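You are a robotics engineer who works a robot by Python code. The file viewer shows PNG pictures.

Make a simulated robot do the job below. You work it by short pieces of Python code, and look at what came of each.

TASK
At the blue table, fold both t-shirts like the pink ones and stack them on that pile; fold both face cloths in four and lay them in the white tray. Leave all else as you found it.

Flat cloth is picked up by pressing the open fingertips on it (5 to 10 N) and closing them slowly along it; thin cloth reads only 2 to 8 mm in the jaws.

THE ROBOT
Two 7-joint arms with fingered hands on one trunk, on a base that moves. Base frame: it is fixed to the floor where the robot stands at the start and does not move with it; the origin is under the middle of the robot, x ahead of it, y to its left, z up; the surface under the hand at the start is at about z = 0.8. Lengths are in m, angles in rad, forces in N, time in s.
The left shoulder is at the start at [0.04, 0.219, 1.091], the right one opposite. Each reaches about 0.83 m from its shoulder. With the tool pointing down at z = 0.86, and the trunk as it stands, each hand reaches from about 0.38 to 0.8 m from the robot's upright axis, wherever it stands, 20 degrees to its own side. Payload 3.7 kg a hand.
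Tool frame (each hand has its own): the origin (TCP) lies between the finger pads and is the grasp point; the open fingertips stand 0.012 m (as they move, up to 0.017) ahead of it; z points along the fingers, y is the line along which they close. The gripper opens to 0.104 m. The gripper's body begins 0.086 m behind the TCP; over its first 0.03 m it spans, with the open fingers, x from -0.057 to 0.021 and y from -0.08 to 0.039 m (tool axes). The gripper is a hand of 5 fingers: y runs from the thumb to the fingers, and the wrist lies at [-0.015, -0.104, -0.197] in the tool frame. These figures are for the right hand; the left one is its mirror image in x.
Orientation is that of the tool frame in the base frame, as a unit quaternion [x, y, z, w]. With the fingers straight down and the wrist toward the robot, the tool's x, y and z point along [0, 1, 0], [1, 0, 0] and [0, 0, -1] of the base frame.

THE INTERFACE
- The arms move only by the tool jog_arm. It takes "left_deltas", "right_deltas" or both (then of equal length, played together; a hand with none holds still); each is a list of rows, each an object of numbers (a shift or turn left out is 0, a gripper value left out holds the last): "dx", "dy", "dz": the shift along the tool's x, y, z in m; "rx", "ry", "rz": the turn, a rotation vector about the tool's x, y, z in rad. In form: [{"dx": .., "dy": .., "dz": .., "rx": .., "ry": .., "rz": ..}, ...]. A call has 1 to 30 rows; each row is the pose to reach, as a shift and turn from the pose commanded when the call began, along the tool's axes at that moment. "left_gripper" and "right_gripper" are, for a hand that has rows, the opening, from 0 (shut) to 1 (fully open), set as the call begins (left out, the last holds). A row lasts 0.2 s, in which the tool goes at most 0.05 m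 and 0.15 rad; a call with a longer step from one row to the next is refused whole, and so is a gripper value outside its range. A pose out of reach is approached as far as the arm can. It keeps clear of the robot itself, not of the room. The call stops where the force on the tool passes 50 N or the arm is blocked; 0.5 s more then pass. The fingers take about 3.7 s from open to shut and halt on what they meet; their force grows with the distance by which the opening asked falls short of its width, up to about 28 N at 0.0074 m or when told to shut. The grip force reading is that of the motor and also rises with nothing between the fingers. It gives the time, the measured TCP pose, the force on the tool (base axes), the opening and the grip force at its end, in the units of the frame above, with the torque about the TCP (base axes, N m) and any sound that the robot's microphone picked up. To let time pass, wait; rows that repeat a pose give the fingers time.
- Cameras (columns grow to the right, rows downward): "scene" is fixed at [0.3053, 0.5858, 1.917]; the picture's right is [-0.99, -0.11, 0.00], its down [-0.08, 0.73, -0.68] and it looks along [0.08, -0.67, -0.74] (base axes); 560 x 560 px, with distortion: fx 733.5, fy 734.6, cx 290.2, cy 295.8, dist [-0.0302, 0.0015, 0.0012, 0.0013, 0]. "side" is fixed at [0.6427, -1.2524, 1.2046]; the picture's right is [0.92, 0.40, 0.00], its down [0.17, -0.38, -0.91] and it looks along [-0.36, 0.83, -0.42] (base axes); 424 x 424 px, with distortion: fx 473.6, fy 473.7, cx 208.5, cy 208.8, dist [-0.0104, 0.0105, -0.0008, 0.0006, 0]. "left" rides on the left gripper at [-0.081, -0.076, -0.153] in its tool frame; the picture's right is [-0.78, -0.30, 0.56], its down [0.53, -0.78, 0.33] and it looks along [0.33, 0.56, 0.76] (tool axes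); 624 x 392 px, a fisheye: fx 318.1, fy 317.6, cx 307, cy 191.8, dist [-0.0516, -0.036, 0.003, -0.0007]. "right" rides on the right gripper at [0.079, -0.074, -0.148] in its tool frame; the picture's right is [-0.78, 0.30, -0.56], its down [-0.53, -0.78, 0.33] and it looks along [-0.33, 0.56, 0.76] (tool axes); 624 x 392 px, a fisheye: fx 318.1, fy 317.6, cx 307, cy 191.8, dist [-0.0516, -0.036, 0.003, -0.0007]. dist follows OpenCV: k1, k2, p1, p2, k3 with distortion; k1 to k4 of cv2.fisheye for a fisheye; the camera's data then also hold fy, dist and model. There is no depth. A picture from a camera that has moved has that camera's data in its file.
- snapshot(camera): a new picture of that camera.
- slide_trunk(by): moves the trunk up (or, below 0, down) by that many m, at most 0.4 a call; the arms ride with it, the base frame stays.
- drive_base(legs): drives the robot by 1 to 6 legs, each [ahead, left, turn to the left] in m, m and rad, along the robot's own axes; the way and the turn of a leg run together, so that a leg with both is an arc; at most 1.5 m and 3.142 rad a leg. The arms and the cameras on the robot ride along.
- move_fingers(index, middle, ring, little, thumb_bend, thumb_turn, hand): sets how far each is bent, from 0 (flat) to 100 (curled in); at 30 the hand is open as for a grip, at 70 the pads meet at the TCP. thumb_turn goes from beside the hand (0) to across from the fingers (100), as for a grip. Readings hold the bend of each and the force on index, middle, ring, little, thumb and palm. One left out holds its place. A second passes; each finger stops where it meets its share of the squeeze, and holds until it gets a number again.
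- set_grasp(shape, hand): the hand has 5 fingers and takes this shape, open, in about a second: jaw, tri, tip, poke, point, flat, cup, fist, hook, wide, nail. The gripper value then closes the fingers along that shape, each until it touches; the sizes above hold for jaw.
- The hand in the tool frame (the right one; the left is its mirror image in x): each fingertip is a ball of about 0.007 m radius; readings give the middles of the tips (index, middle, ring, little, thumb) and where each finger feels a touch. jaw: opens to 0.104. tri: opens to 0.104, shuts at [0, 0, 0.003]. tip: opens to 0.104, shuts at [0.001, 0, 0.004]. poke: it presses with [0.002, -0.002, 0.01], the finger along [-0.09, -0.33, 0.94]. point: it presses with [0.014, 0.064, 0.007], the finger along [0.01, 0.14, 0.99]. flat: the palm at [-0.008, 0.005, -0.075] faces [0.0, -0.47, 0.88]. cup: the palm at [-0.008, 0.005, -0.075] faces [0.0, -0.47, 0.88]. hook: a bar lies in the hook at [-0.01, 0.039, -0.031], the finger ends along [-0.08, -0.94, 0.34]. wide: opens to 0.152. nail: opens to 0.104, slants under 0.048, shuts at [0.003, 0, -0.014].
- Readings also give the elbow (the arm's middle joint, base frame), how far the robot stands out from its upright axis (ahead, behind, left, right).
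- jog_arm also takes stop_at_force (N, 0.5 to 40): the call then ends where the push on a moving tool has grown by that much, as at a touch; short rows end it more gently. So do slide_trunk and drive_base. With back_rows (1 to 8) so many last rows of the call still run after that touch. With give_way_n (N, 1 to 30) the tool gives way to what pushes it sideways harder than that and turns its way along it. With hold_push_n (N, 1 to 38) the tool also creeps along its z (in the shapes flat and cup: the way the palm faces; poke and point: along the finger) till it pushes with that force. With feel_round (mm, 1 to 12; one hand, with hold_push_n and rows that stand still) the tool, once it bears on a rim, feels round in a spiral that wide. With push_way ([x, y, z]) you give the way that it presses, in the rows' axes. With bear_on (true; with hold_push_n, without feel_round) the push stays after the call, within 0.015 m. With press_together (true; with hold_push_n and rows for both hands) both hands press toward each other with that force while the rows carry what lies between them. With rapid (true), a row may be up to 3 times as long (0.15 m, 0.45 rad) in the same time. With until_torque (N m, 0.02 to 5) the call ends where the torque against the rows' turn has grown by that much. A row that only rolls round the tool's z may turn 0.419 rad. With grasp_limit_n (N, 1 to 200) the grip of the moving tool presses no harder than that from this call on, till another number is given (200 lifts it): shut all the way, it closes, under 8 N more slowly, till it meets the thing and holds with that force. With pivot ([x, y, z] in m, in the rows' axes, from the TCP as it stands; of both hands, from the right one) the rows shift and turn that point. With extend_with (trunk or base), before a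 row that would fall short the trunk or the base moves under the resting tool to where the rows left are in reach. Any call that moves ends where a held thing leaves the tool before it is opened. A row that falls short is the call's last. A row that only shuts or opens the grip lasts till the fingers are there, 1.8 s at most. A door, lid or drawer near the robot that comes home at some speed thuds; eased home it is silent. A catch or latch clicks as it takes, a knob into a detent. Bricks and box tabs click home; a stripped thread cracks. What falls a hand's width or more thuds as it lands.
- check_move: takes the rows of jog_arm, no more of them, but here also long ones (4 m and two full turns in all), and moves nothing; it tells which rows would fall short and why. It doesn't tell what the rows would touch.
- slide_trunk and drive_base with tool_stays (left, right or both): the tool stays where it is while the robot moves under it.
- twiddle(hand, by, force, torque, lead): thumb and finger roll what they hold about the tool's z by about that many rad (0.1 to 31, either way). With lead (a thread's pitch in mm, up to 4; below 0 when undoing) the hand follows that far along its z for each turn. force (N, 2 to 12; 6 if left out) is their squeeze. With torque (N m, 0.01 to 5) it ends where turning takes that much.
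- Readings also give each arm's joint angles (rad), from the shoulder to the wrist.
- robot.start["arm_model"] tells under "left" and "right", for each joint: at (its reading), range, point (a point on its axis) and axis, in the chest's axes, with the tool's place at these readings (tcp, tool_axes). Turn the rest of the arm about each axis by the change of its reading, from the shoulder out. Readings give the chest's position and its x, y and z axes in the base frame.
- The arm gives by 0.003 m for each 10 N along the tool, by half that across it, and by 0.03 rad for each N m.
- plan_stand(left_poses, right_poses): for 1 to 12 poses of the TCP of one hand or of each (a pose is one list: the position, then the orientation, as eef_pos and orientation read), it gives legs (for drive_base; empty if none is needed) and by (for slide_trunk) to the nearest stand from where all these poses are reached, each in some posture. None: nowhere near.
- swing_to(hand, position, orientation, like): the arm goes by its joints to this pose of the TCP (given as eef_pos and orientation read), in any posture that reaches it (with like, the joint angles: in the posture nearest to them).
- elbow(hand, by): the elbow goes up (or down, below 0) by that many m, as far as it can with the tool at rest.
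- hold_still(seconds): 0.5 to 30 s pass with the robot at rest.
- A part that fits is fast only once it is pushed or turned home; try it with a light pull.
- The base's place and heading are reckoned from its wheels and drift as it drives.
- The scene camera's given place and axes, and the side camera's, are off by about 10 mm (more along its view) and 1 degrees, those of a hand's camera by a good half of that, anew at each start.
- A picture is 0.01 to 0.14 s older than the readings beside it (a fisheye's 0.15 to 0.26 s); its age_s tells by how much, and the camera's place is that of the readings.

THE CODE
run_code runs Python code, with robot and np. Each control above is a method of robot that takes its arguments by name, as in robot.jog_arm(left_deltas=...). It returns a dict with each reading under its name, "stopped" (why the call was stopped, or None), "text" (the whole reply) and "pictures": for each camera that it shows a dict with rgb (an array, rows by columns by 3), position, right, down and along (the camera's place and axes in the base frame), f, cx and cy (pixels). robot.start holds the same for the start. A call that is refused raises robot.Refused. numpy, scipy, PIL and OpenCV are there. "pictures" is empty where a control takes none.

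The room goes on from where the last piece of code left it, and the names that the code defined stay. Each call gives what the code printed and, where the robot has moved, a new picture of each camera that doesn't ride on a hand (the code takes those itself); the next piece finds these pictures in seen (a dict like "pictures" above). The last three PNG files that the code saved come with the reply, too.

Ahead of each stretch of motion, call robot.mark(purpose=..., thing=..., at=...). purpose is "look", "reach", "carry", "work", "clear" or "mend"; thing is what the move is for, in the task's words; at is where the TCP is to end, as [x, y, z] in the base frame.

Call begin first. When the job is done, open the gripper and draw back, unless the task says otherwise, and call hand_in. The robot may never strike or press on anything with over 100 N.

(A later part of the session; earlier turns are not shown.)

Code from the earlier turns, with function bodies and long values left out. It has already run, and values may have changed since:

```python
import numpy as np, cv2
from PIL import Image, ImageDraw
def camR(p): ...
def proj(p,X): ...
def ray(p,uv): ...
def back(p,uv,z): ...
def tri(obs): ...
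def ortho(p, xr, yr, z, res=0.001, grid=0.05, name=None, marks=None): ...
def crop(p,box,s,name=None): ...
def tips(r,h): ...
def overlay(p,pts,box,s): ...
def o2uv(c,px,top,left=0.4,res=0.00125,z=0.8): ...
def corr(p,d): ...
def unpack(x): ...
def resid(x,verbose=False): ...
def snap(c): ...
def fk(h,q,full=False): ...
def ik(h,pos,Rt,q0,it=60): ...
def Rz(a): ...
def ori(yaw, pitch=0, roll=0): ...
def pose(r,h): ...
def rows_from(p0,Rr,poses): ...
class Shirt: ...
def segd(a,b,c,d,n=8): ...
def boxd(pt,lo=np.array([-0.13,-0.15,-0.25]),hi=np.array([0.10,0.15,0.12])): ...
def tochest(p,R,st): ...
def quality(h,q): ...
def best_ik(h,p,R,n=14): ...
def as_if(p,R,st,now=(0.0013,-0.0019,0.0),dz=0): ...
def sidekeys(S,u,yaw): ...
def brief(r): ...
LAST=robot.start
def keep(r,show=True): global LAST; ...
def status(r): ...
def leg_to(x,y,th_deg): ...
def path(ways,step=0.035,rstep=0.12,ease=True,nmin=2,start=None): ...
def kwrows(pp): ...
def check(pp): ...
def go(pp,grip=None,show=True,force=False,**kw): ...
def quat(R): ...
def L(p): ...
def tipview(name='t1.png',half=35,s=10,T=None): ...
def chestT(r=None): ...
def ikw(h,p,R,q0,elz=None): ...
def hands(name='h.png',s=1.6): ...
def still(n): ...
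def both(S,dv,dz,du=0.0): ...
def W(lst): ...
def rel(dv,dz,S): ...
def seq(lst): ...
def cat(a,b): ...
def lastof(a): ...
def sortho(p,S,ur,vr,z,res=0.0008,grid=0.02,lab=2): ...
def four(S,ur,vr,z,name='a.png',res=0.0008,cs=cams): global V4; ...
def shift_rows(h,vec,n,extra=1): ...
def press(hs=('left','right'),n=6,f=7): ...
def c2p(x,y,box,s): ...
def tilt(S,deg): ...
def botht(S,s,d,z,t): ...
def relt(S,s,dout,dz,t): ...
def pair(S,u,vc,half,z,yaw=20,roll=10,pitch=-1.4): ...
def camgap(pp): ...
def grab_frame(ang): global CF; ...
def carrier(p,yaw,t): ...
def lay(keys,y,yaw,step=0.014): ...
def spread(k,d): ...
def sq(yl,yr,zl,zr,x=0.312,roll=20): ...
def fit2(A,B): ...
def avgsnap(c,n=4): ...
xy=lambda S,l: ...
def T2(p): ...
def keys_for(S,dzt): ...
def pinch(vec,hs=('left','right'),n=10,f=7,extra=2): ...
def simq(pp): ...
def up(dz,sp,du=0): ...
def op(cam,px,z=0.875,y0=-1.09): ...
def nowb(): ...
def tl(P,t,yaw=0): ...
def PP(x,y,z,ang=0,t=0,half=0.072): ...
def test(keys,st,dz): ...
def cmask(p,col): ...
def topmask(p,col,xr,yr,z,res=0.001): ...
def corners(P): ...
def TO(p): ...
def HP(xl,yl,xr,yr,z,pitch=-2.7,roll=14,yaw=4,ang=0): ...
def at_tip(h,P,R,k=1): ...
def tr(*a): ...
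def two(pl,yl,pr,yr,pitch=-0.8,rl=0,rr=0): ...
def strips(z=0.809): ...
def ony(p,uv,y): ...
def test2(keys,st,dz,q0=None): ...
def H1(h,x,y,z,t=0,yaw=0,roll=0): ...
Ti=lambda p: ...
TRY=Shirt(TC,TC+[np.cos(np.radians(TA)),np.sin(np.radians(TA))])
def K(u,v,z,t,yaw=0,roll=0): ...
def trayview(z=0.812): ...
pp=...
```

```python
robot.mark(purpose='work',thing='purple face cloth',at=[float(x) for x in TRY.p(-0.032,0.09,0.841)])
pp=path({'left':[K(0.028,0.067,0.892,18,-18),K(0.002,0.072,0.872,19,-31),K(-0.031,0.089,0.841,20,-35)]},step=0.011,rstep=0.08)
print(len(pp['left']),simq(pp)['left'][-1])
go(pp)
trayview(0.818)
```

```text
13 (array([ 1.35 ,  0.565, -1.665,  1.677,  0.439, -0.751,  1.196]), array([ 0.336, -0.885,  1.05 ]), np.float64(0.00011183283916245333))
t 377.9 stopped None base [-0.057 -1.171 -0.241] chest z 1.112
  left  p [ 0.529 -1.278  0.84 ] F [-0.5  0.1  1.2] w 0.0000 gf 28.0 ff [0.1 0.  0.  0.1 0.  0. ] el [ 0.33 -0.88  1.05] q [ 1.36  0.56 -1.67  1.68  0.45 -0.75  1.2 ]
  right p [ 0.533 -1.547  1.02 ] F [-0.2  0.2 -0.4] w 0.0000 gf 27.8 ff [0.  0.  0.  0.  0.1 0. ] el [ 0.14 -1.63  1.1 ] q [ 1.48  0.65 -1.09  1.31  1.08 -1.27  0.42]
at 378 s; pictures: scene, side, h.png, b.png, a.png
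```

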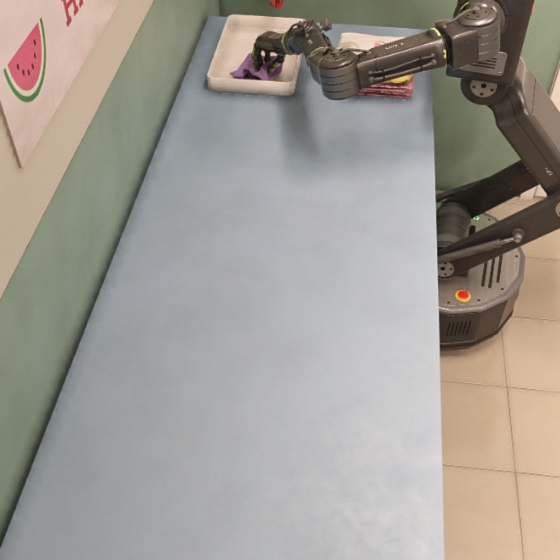

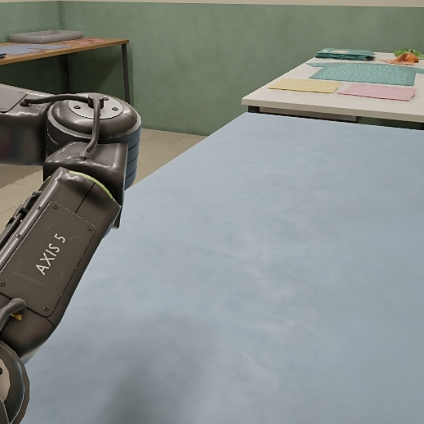

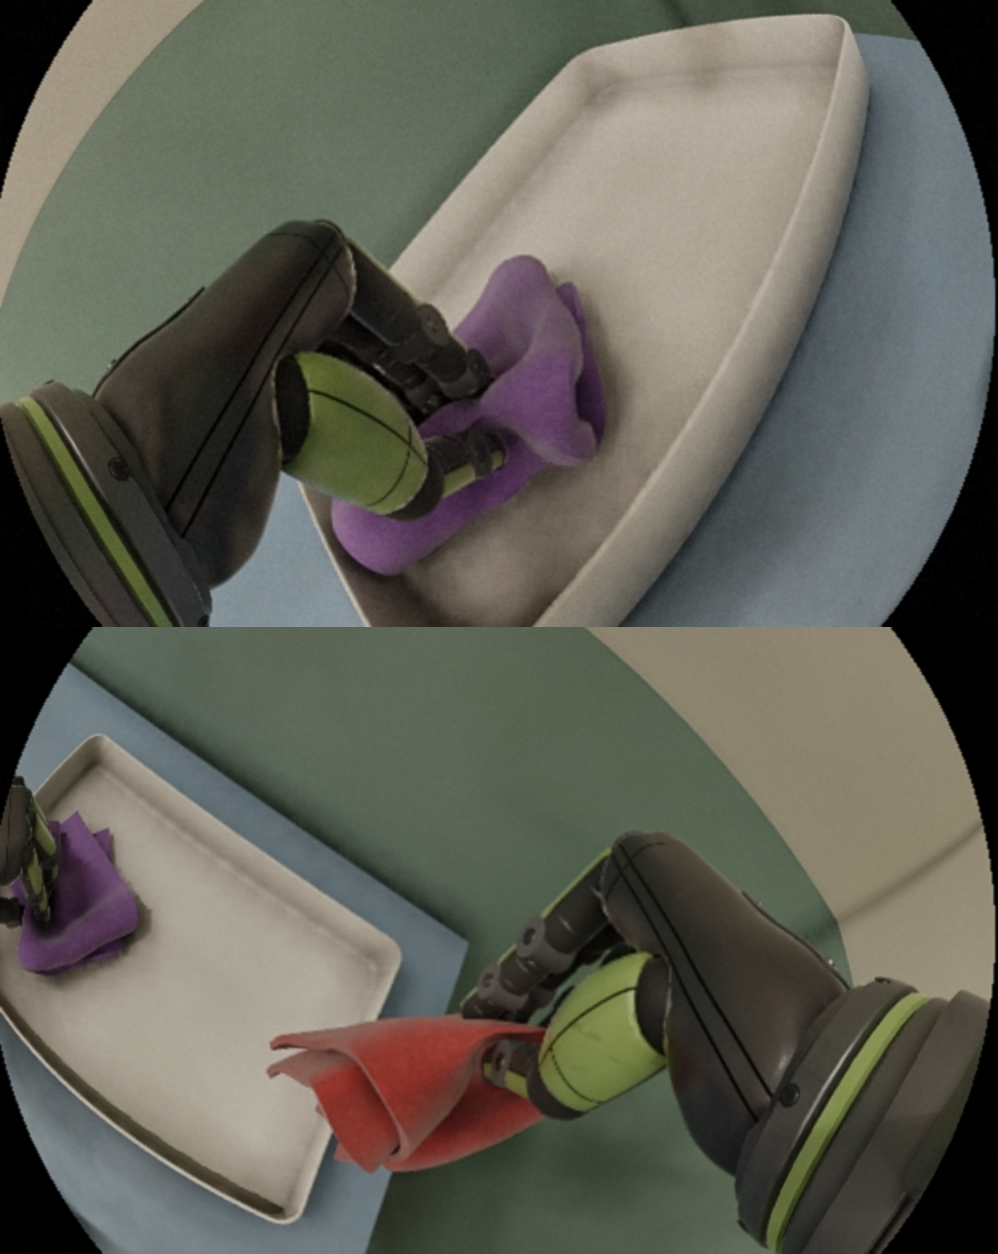

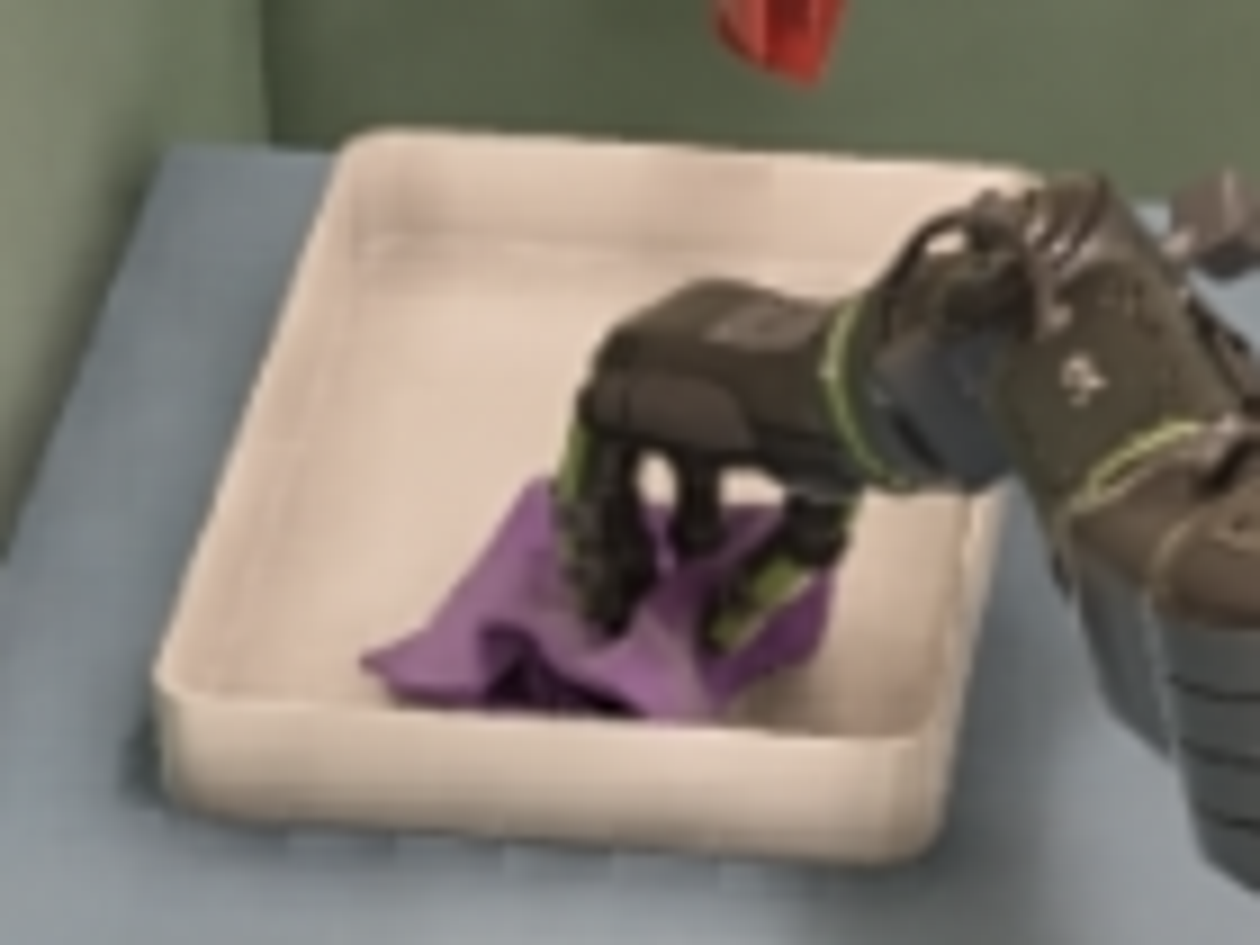

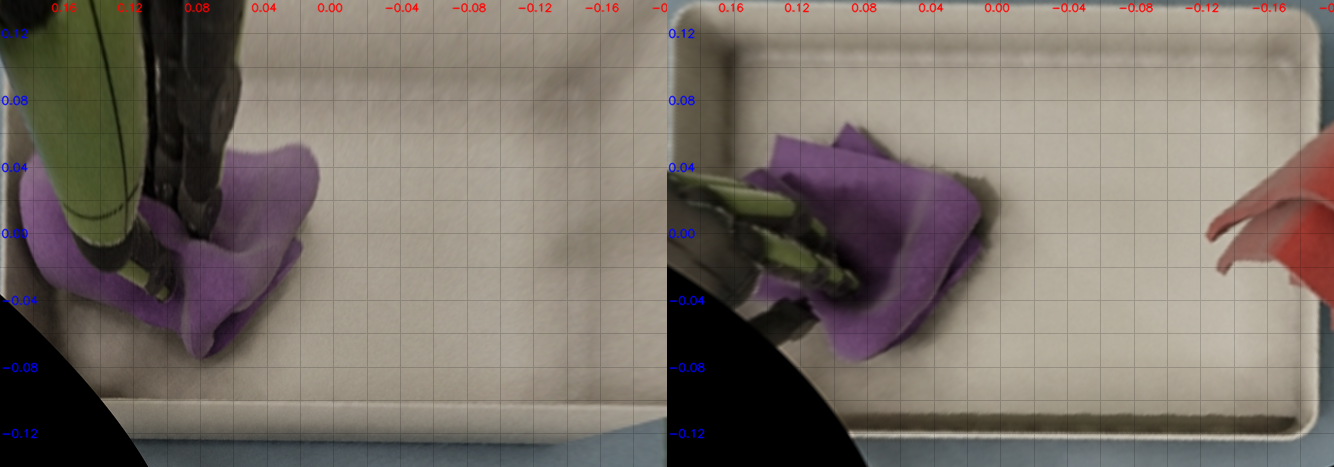

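```python
go(path({'left':[K(-0.038,0.087,0.84,20,-22)]},step=0.006,rstep=0.07),show=False)
robot.mark(purpose='clear',thing='purple face cloth',at=[float(x) for x in TRY.p(-0.05,0.12,0.96)])
a={'left':[K(-0.038,0.087,0.84,19,-22)]*3}
b=path({'left':[K(-0.047,0.090,0.848,12,-22),K(-0.058,0.094,0.875,4,-20),K(-0.05,0.12,0.96,0,-8)]},step=0.016,start=lastof(a))
pp=cat(a,b); print(check(pp))
go(pp,grip={'left':0.33})
trayview(0.82)
```

```text
[('every row is in reach', '')]
t 382.2 stopped None base [-0.057 -1.171 -0.241] chest z 1.113
  left  p [ 0.511 -1.246  0.96 ] F [-0.6  0.3  0.2] w 0.0344 gf 0.1 ff [0.1 0.  0.1 0.  0.  0. ] el [ 0.35 -0.92  1.13] q [ 1.61  0.45 -1.48  1.64  1.   -1.45  1.23]
  right p [ 0.533 -1.548  1.02 ] F [-0.2  0.3 -0.2] w 0.0000 gf 27.3 ff [0.1 0.  0.1 0.  0.  0. ] el [ 0.14 -1.63  1.1 ] q [ 1.49  0.66 -1.11  1.31  1.09 -1.26  0.42]
at 382 s; pictures: scene, side, h.png, b.png, a.png
```

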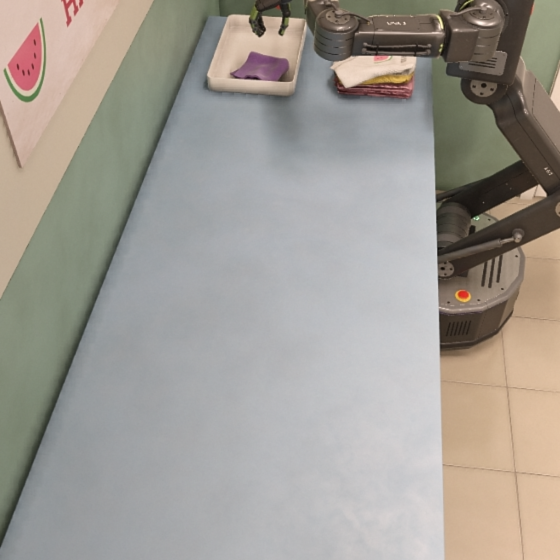

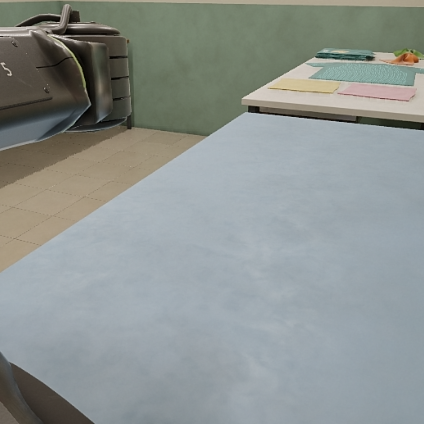

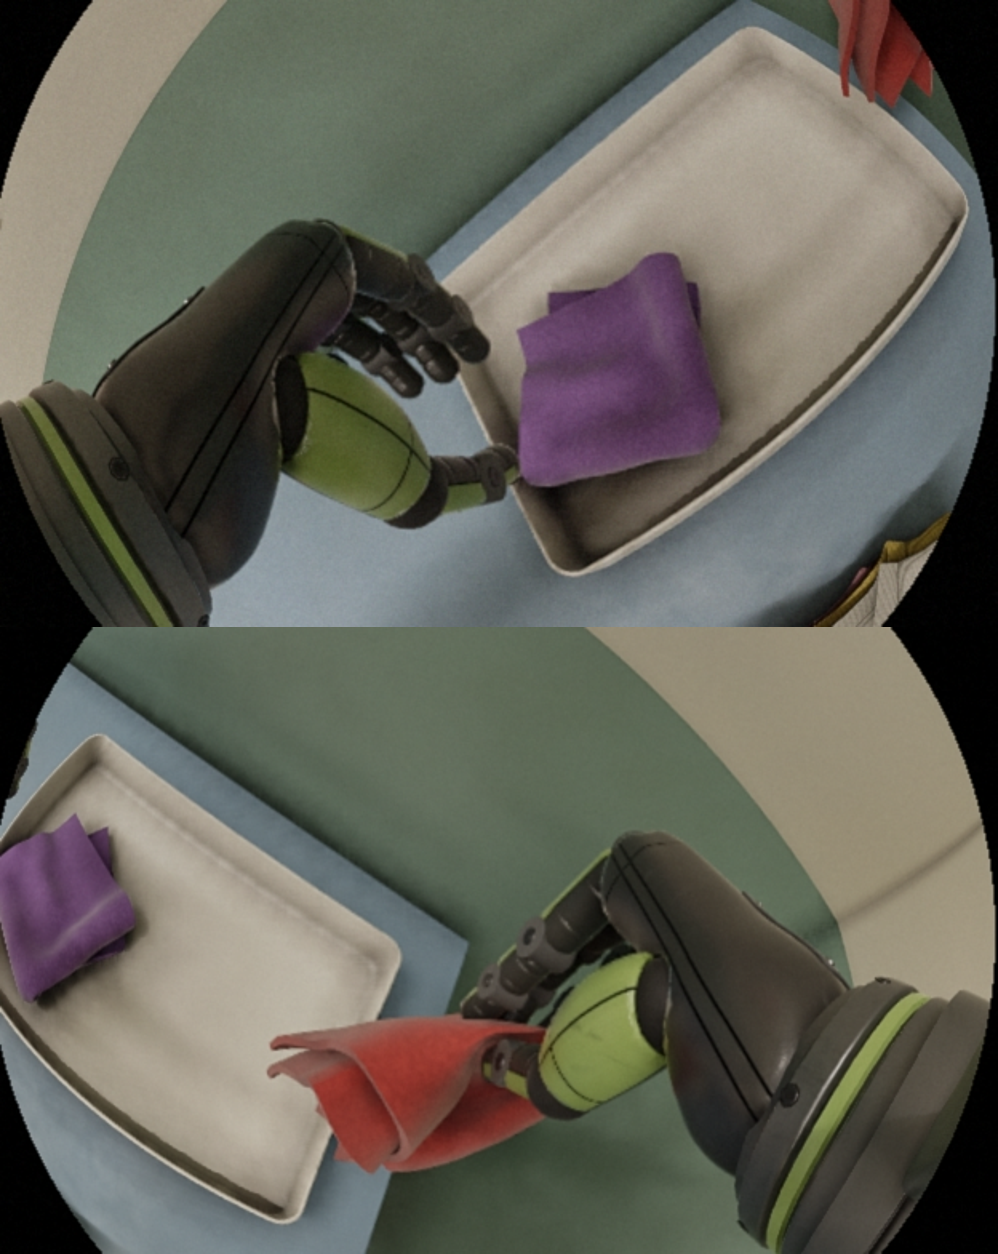

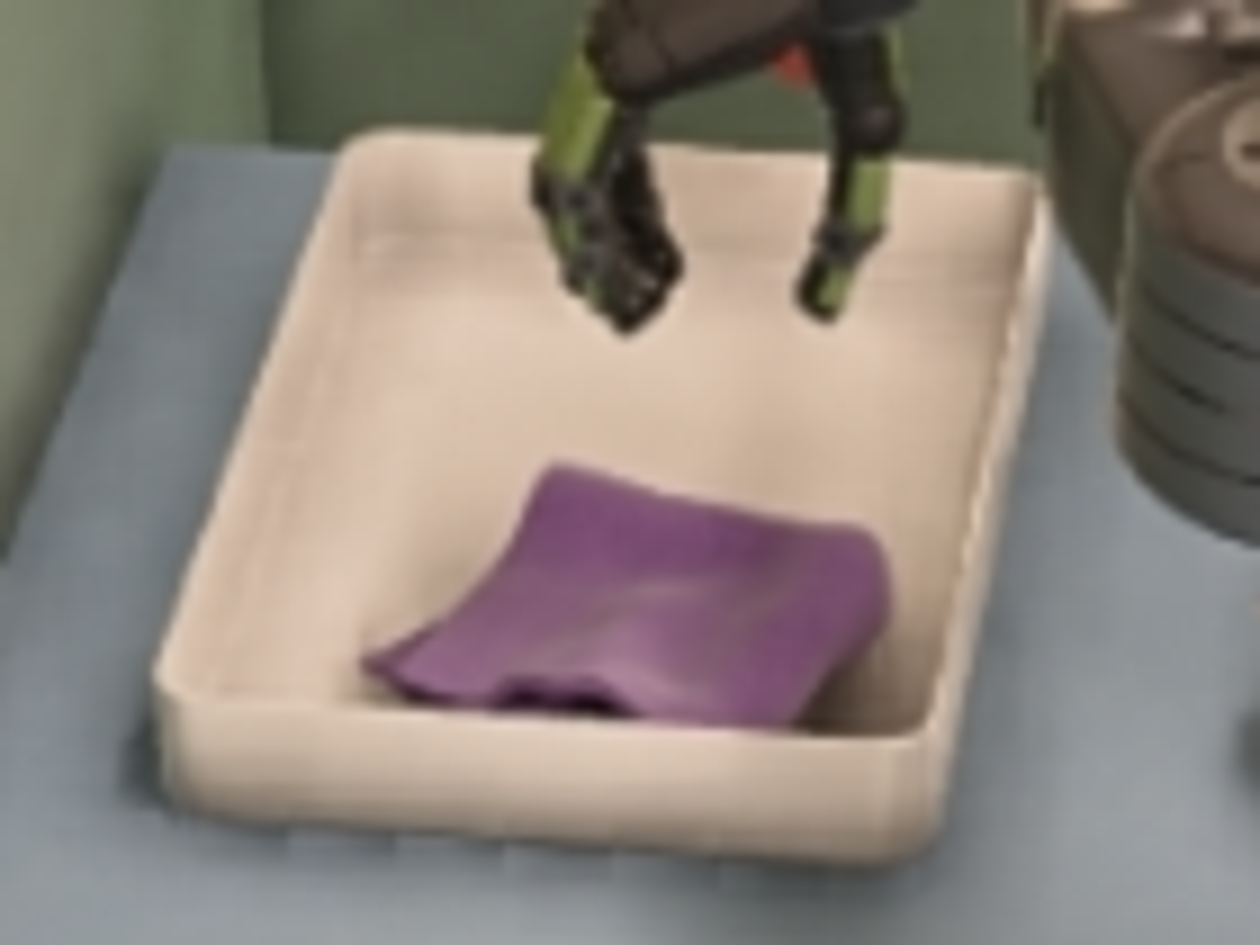

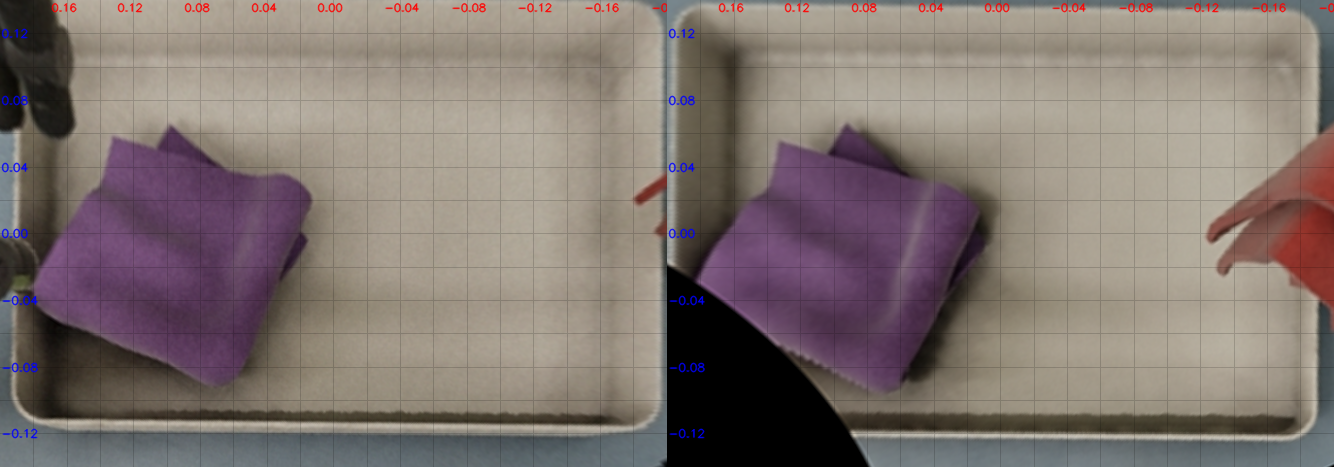

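```python
robot.mark(purpose='carry',thing='red face cloth',at=[float(x) for x in TRY.p(0.07,-0.09,0.96)])
pp=path({'left':[K(-0.02,0.17,0.965,8,-25),K(0.0,0.18,0.965,14,-38)],'right':[K(0.04,-0.13,1.0,10,-4),K(0.07,-0.09,0.965,14,-8)]},step=0.022)
print(len(pp['left']),camgap(pp),check(pp))
for h,o in simq(pp).items(): print(h,o[-1])
go(pp)
print(LAST['right_fingertips'])
def hz(c,box,s,name):
    p=avgsnap(c,4); im=np.array(Image.fromarray(p['rgb']).crop(box).resize(((box[2]-box[0])*s,(box[3]-box[1])*s),Image.BICUBIC)).astype(float)
    Image.fromarray((255*(im/255)**0.8).astype(np.uint8)).save(name)
hands()
crop(avgsnap('scene',5),(190,0,330,105),9,'b.png')
```

```text
8 [0.162 0.175 0.187 0.196 0.201 0.202 0.184 0.175] [('every row is in reach', '')]
left (array([ 1.517,  0.769, -1.434,  1.653,  1.138, -0.861,  0.521]), array([ 0.32 , -0.825,  1.102]), np.float64(3.4280298407541147e-05))
right (array([ 1.429,  0.362, -1.219,  1.111,  0.738, -1.08 ,  0.754]), array([ 0.202, -1.558,  1.077]), np.float64(0.0002853934332427925))
t 384.9 stopped None base [-0.057 -1.171 -0.241] chest z 1.112
  left  p [ 0.566 -1.188  0.964] F [-1.  -0.1  0.4] w 0.0344 gf 0.1 ff [0.  0.  0.1 0.  0.  0. ] el [ 0.32 -0.83  1.1 ] q [ 1.52  0.77 -1.44  1.66  1.13 -0.87  0.54]
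  right p [ 0.617 -1.462  0.966] F [-0.3  0.4 -0.3] w 0.0000 gf 27.5 ff [0.  0.  0.  0.1 0.  0.1] el [ 0.2  -1.56  1.07] q [ 1.42  0.36 -1.2   1.12  0.73 -1.1   0.74]
[[0.0054, -0.0032, 0.003], [-0.0097, 0.0028, 0.0064], [-0.0288, 0.0023, 0.0012], [-0.043, 0.0012, -0.0124], [-0.0112, -0.0177, 0.0011]]
at 386 s; pictures: scene, side, h.png, b.png
```

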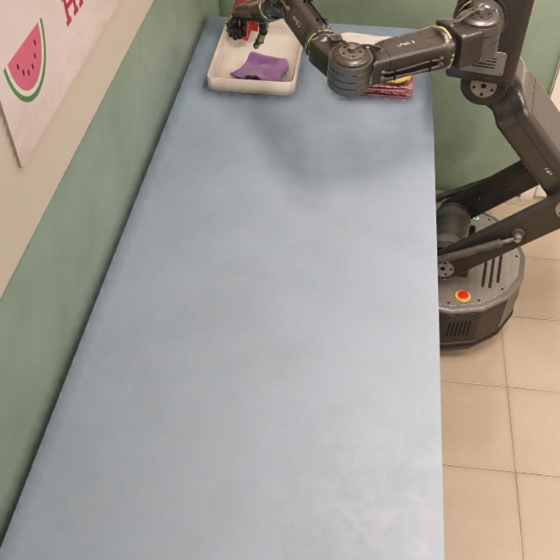

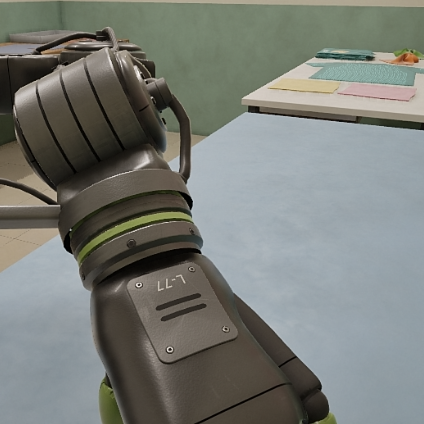

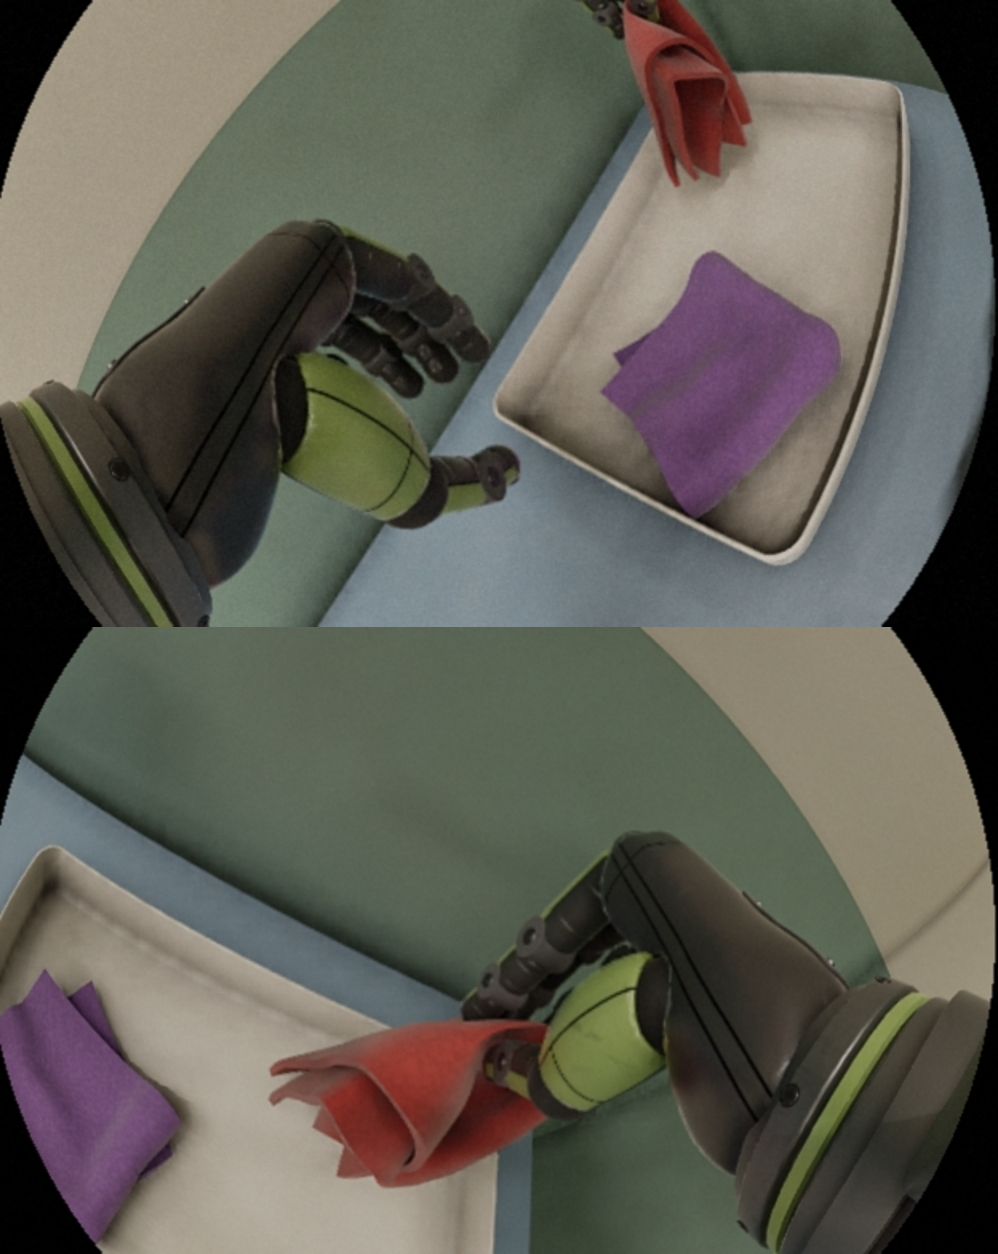

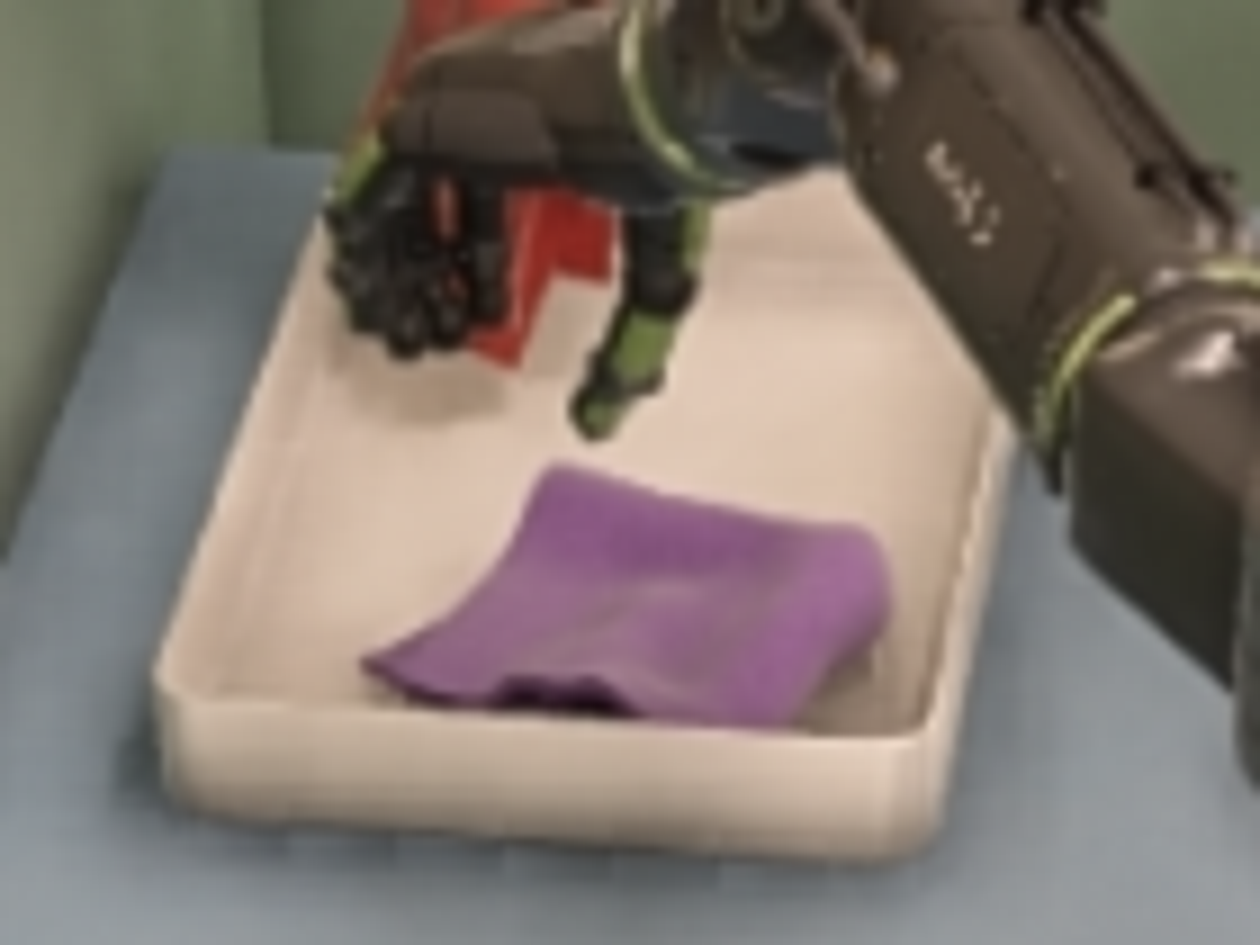

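```python
hz('left',(360,0,500,130),7,'a.png'); hz('right',(150,220,370,370),6,'b.png')
pl,pr=avgsnap('left',3),avgsnap('right',3)
def tuv(X): return np.r_[TRY.uv(X)[:2],X[2]].round(3)
for n,a,b in [('top outer',(677,186),(272,1069)),('top inner',(697,180),(271,1100)),('bot inner?',(719,177),(315,1124)),('c4',(744,146),(338,1176))]:
    X,e=tr((pl,(a[0]/1.6,a[1]/1.6)),(pr,(b[0]/1.6,(b[1]-627)/1.6))); print(n,tuv(X),e)
```

```text
top outer [ 0.065 -0.032  0.838] [array([ 0.9, -0.2]), array([-0.3, -1.3])]
top inner [ 0.046 -0.035  0.844] [array([ 1. , -0.2]), array([-0.4, -1.5])]
bot inner? [ 0.054 -0.072  0.807] [array([ 1.1, -0.3]), array([-0.5, -1.5])]
c4 [ 0.019 -0.081  0.838] [array([ 2.4, -0.9]), array([-1.5, -3.5])]
at 386 s; pictures: a.png, b.png
```

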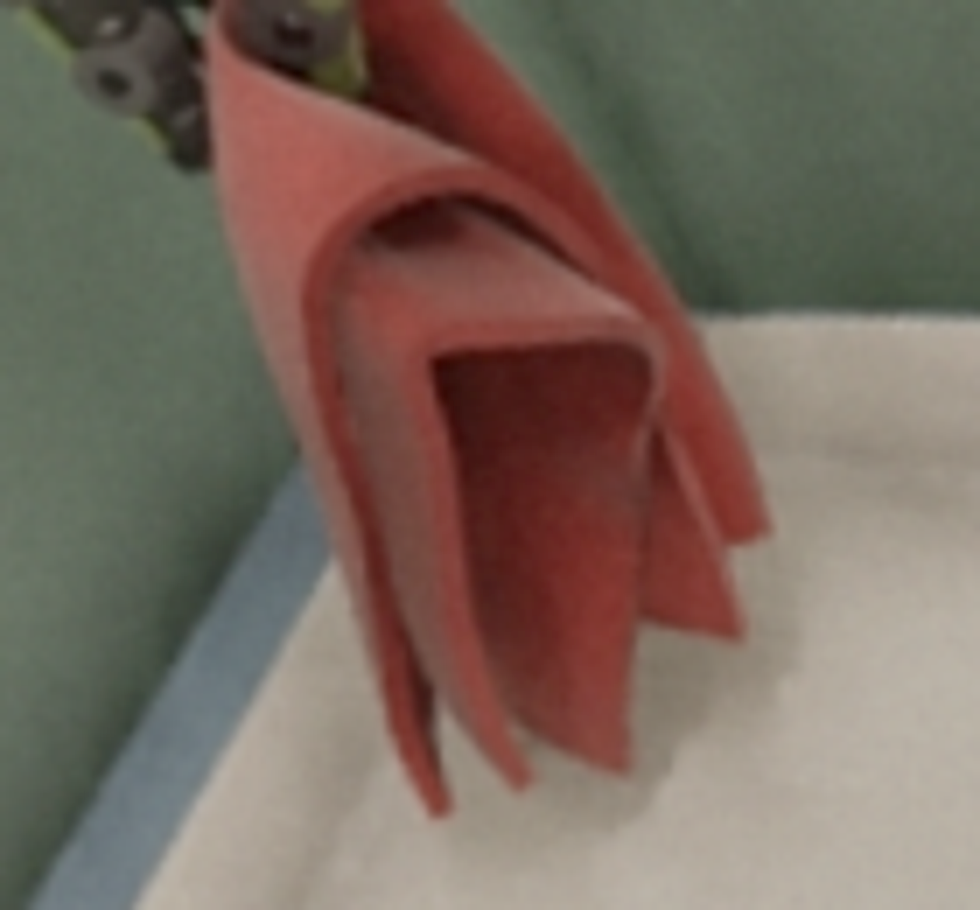

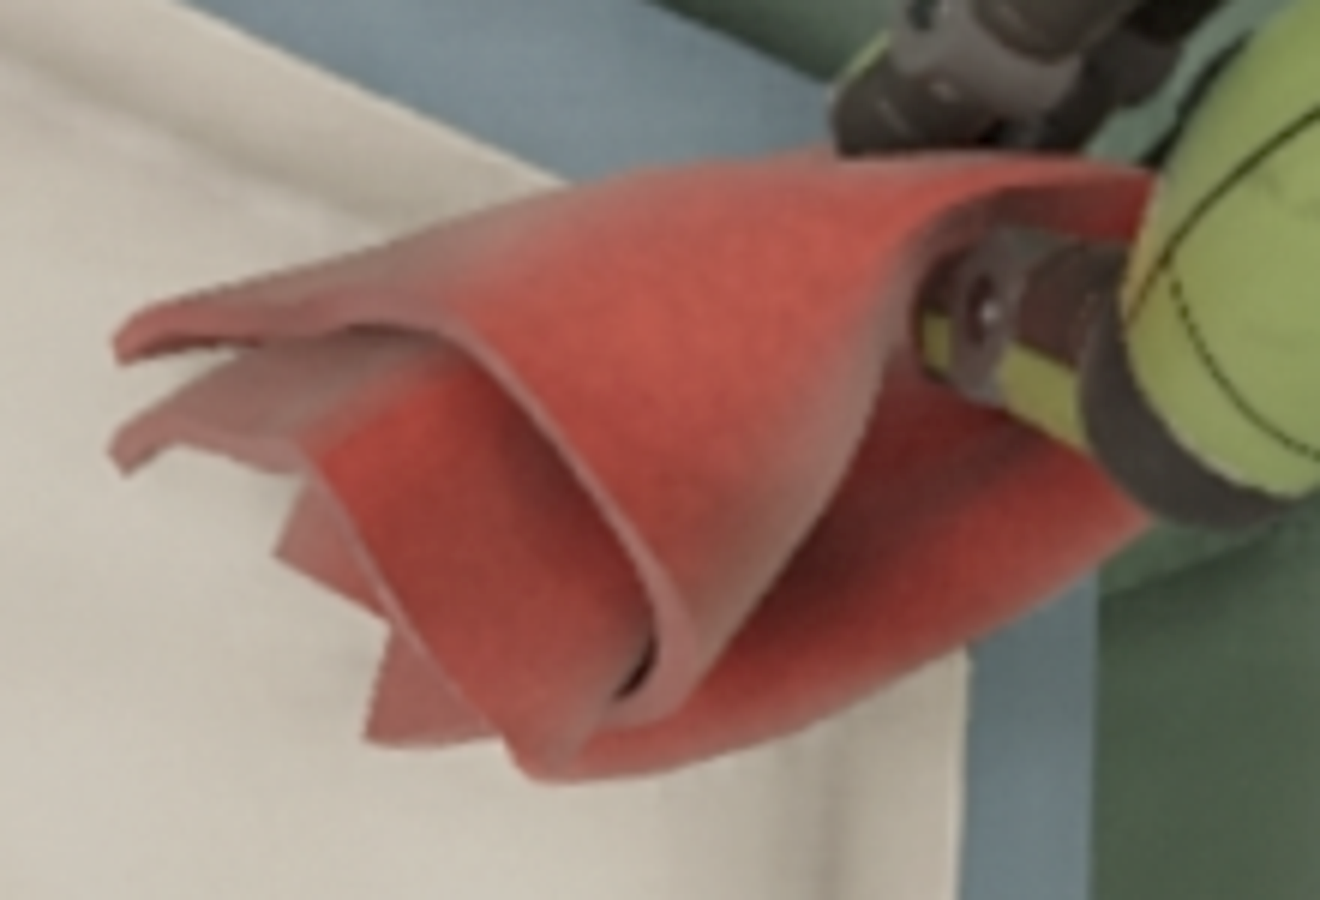

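```python
robot.mark(purpose='work',thing='red face cloth',at=[float(x) for x in TRY.p(0.02,-0.098,0.895)])
pp=path({'right':[K(0.02,-0.08,0.972,8,-14),K(-0.045,-0.072,0.965,2,-20),K(-0.045,-0.074,0.945,0,-20),K(-0.015,-0.086,0.918,0,-20),K(0.022,-0.098,0.897,0,-20)]},step=0.014)
lp={'left':[pose(LAST,'left')]*len(pp['right']),'right':pp['right']}
print(len(pp['right']),camgap(lp),check(pp),simq(pp)['right'][-1])
```

```text
17 [0.175 0.175 0.175 0.176 0.175 0.167 0.161 0.157 0.157 0.16  0.164 0.172 0.169 0.166 0.164 0.163 0.163] [('every row is in reach', '')] (array([ 1.359,  0.355, -1.219,  1.124,  0.766, -1.315,  0.913]), array([ 0.201, -1.554,  1.055]), np.float64(1.3770941734623086e-05))
at 386 s; pictures: scene, side
```

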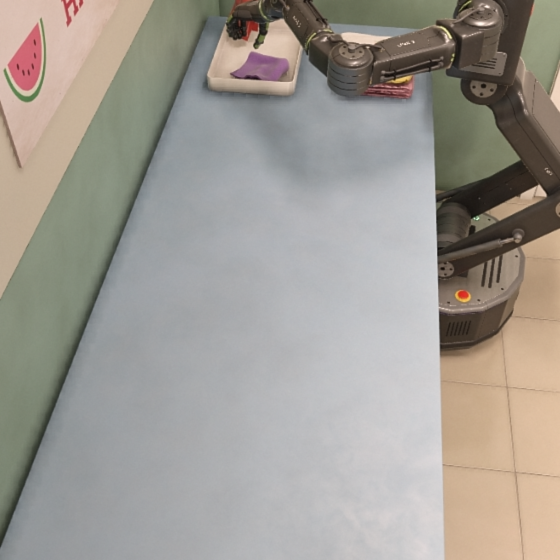

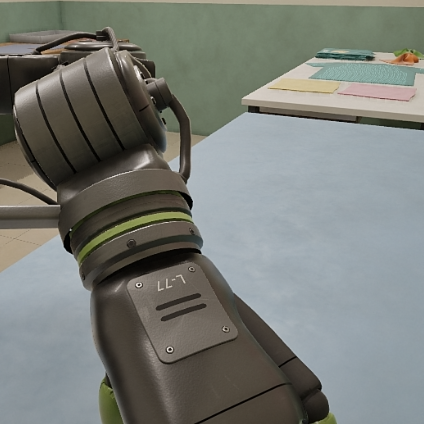

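```python
go(pp)
hands()
hz('left',(360,0,560,190),5,'b.png')
four(TRY,(-0.14,0.14),(-0.20,0.20),0.812,cs=['left','right'],res=0.0006,name='a.png')
```

```text
t 389.3 stopped None base [-0.057 -1.171 -0.241] chest z 1.112
  left  p [ 0.566 -1.188  0.964] F [-1.  -0.1  0.5] w 0.0344 gf 0.0 ff [0.  0.  0.1 0.  0.  0. ] el [ 0.32 -0.83  1.1 ] q [ 1.52  0.77 -1.44  1.66  1.13 -0.87  0.54]
  right p [ 0.57  -1.469  0.897] F [ 0.   0.1 -0.5] w 0.0000 gf 28.1 ff [0.  0.1 0.  0.  0.  0. ] el [ 0.2  -1.56  1.06] q [ 1.36  0.35 -1.23  1.13  0.77 -1.32  0.92]
at 390 s; pictures: scene, side, h.png, b.png, a.png
```

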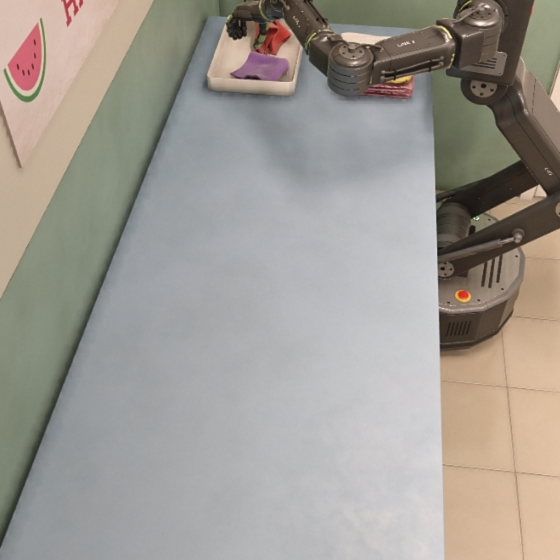

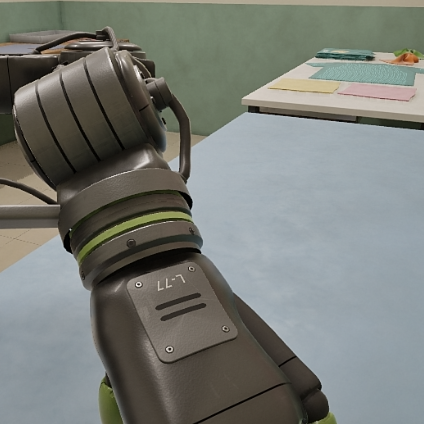

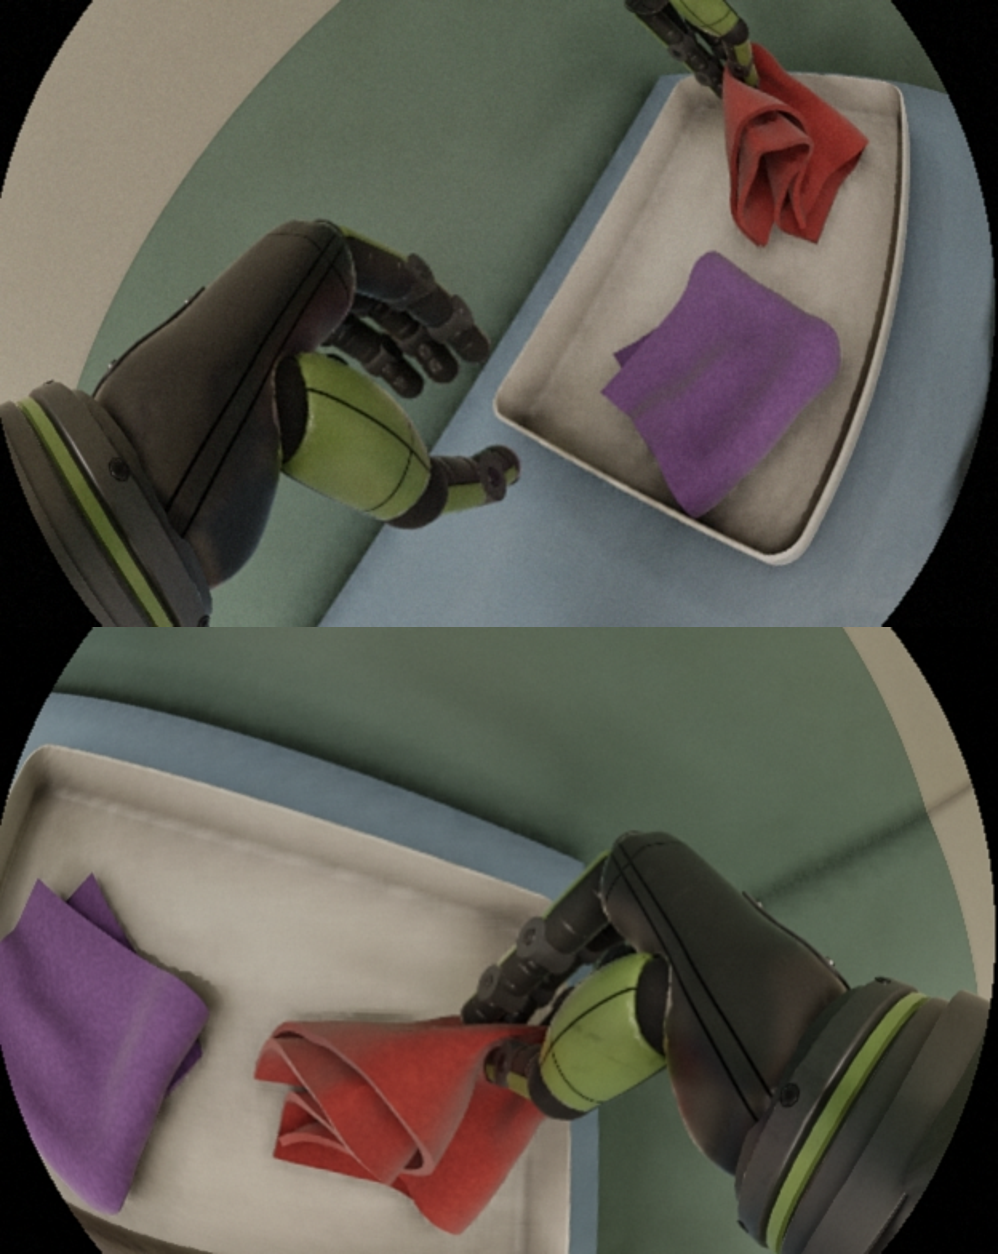

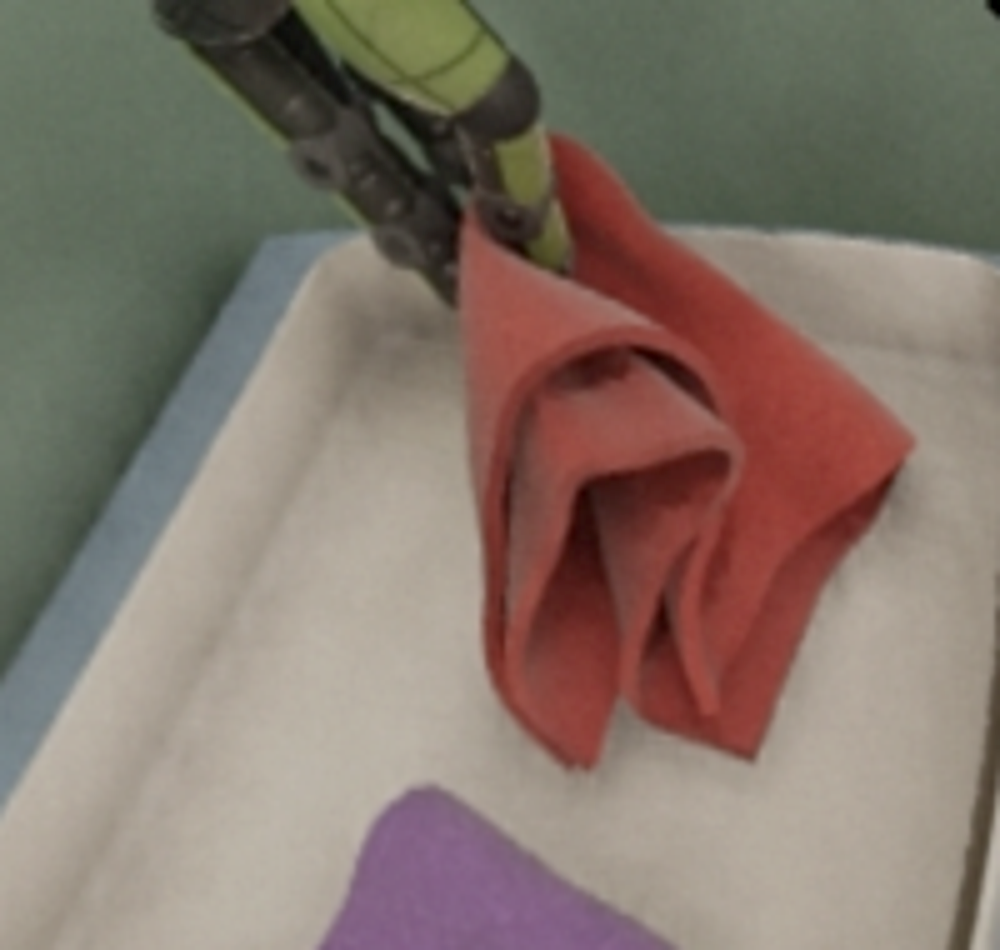

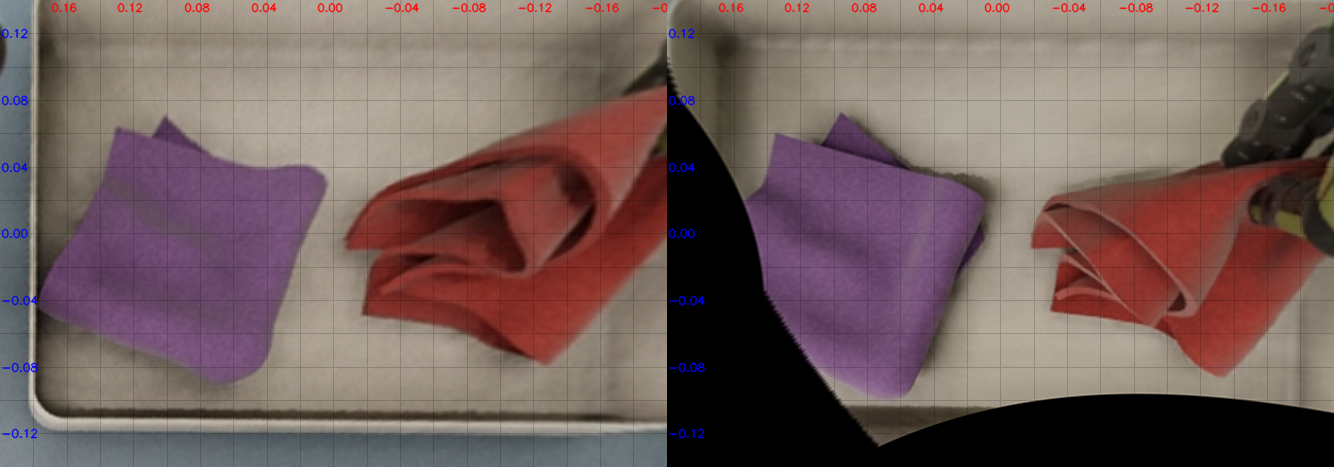

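```python
robot.mark(purpose='work',thing='red face cloth',at=[float(x) for x in TRY.p(0.0,-0.098,0.885)])
pp=path({'right':[K(0.0,-0.092,0.935,0,-20),K(-0.04,-0.08,0.952,0,-22),K(-0.058,-0.076,0.942,0,-24),K(-0.046,-0.084,0.92,-2,-25),K(-0.022,-0.094,0.902,-4,-25),K(0.003,-0.099,0.883,-5,-25)]},step=0.013)
print(len(pp['right']),check(pp),simq(pp)['right'][-1])
go(pp)
hands()
hz('left',(380,0,580,190),5,'b.png')
four(TRY,(-0.14,0.14),(-0.20,0.20),0.812,cs=['left','right'],res=0.0006,name='a.png')
```

```text
17 [('every row is in reach', '')] (array([ 1.348,  0.358, -1.221,  1.131,  0.802, -1.399,  0.983]), array([ 0.2  , -1.555,  1.052]), np.float64(0.00027378916129985317))
t 393.3 stopped None base [-0.057 -1.171 -0.241] chest z 1.112
  left  p [ 0.566 -1.188  0.964] F [-0.9  0.1  0.2] w 0.0344 gf 0.0 ff [0.1 0.  0.  0.  0.  0. ] el [ 0.32 -0.83  1.1 ] q [ 1.52  0.77 -1.44  1.66  1.13 -0.87  0.54]
  right p [ 0.551 -1.468  0.882] F [-0.1  0.3 -0.2] w 0.0000 gf 27.7 ff [0.  0.  0.1 0.1 0.  0. ] el [ 0.2  -1.56  1.05] q [ 1.34  0.36 -1.22  1.14  0.79 -1.4   0.98]
at 393 s; pictures: scene, side, h.png, b.png, a.png
```

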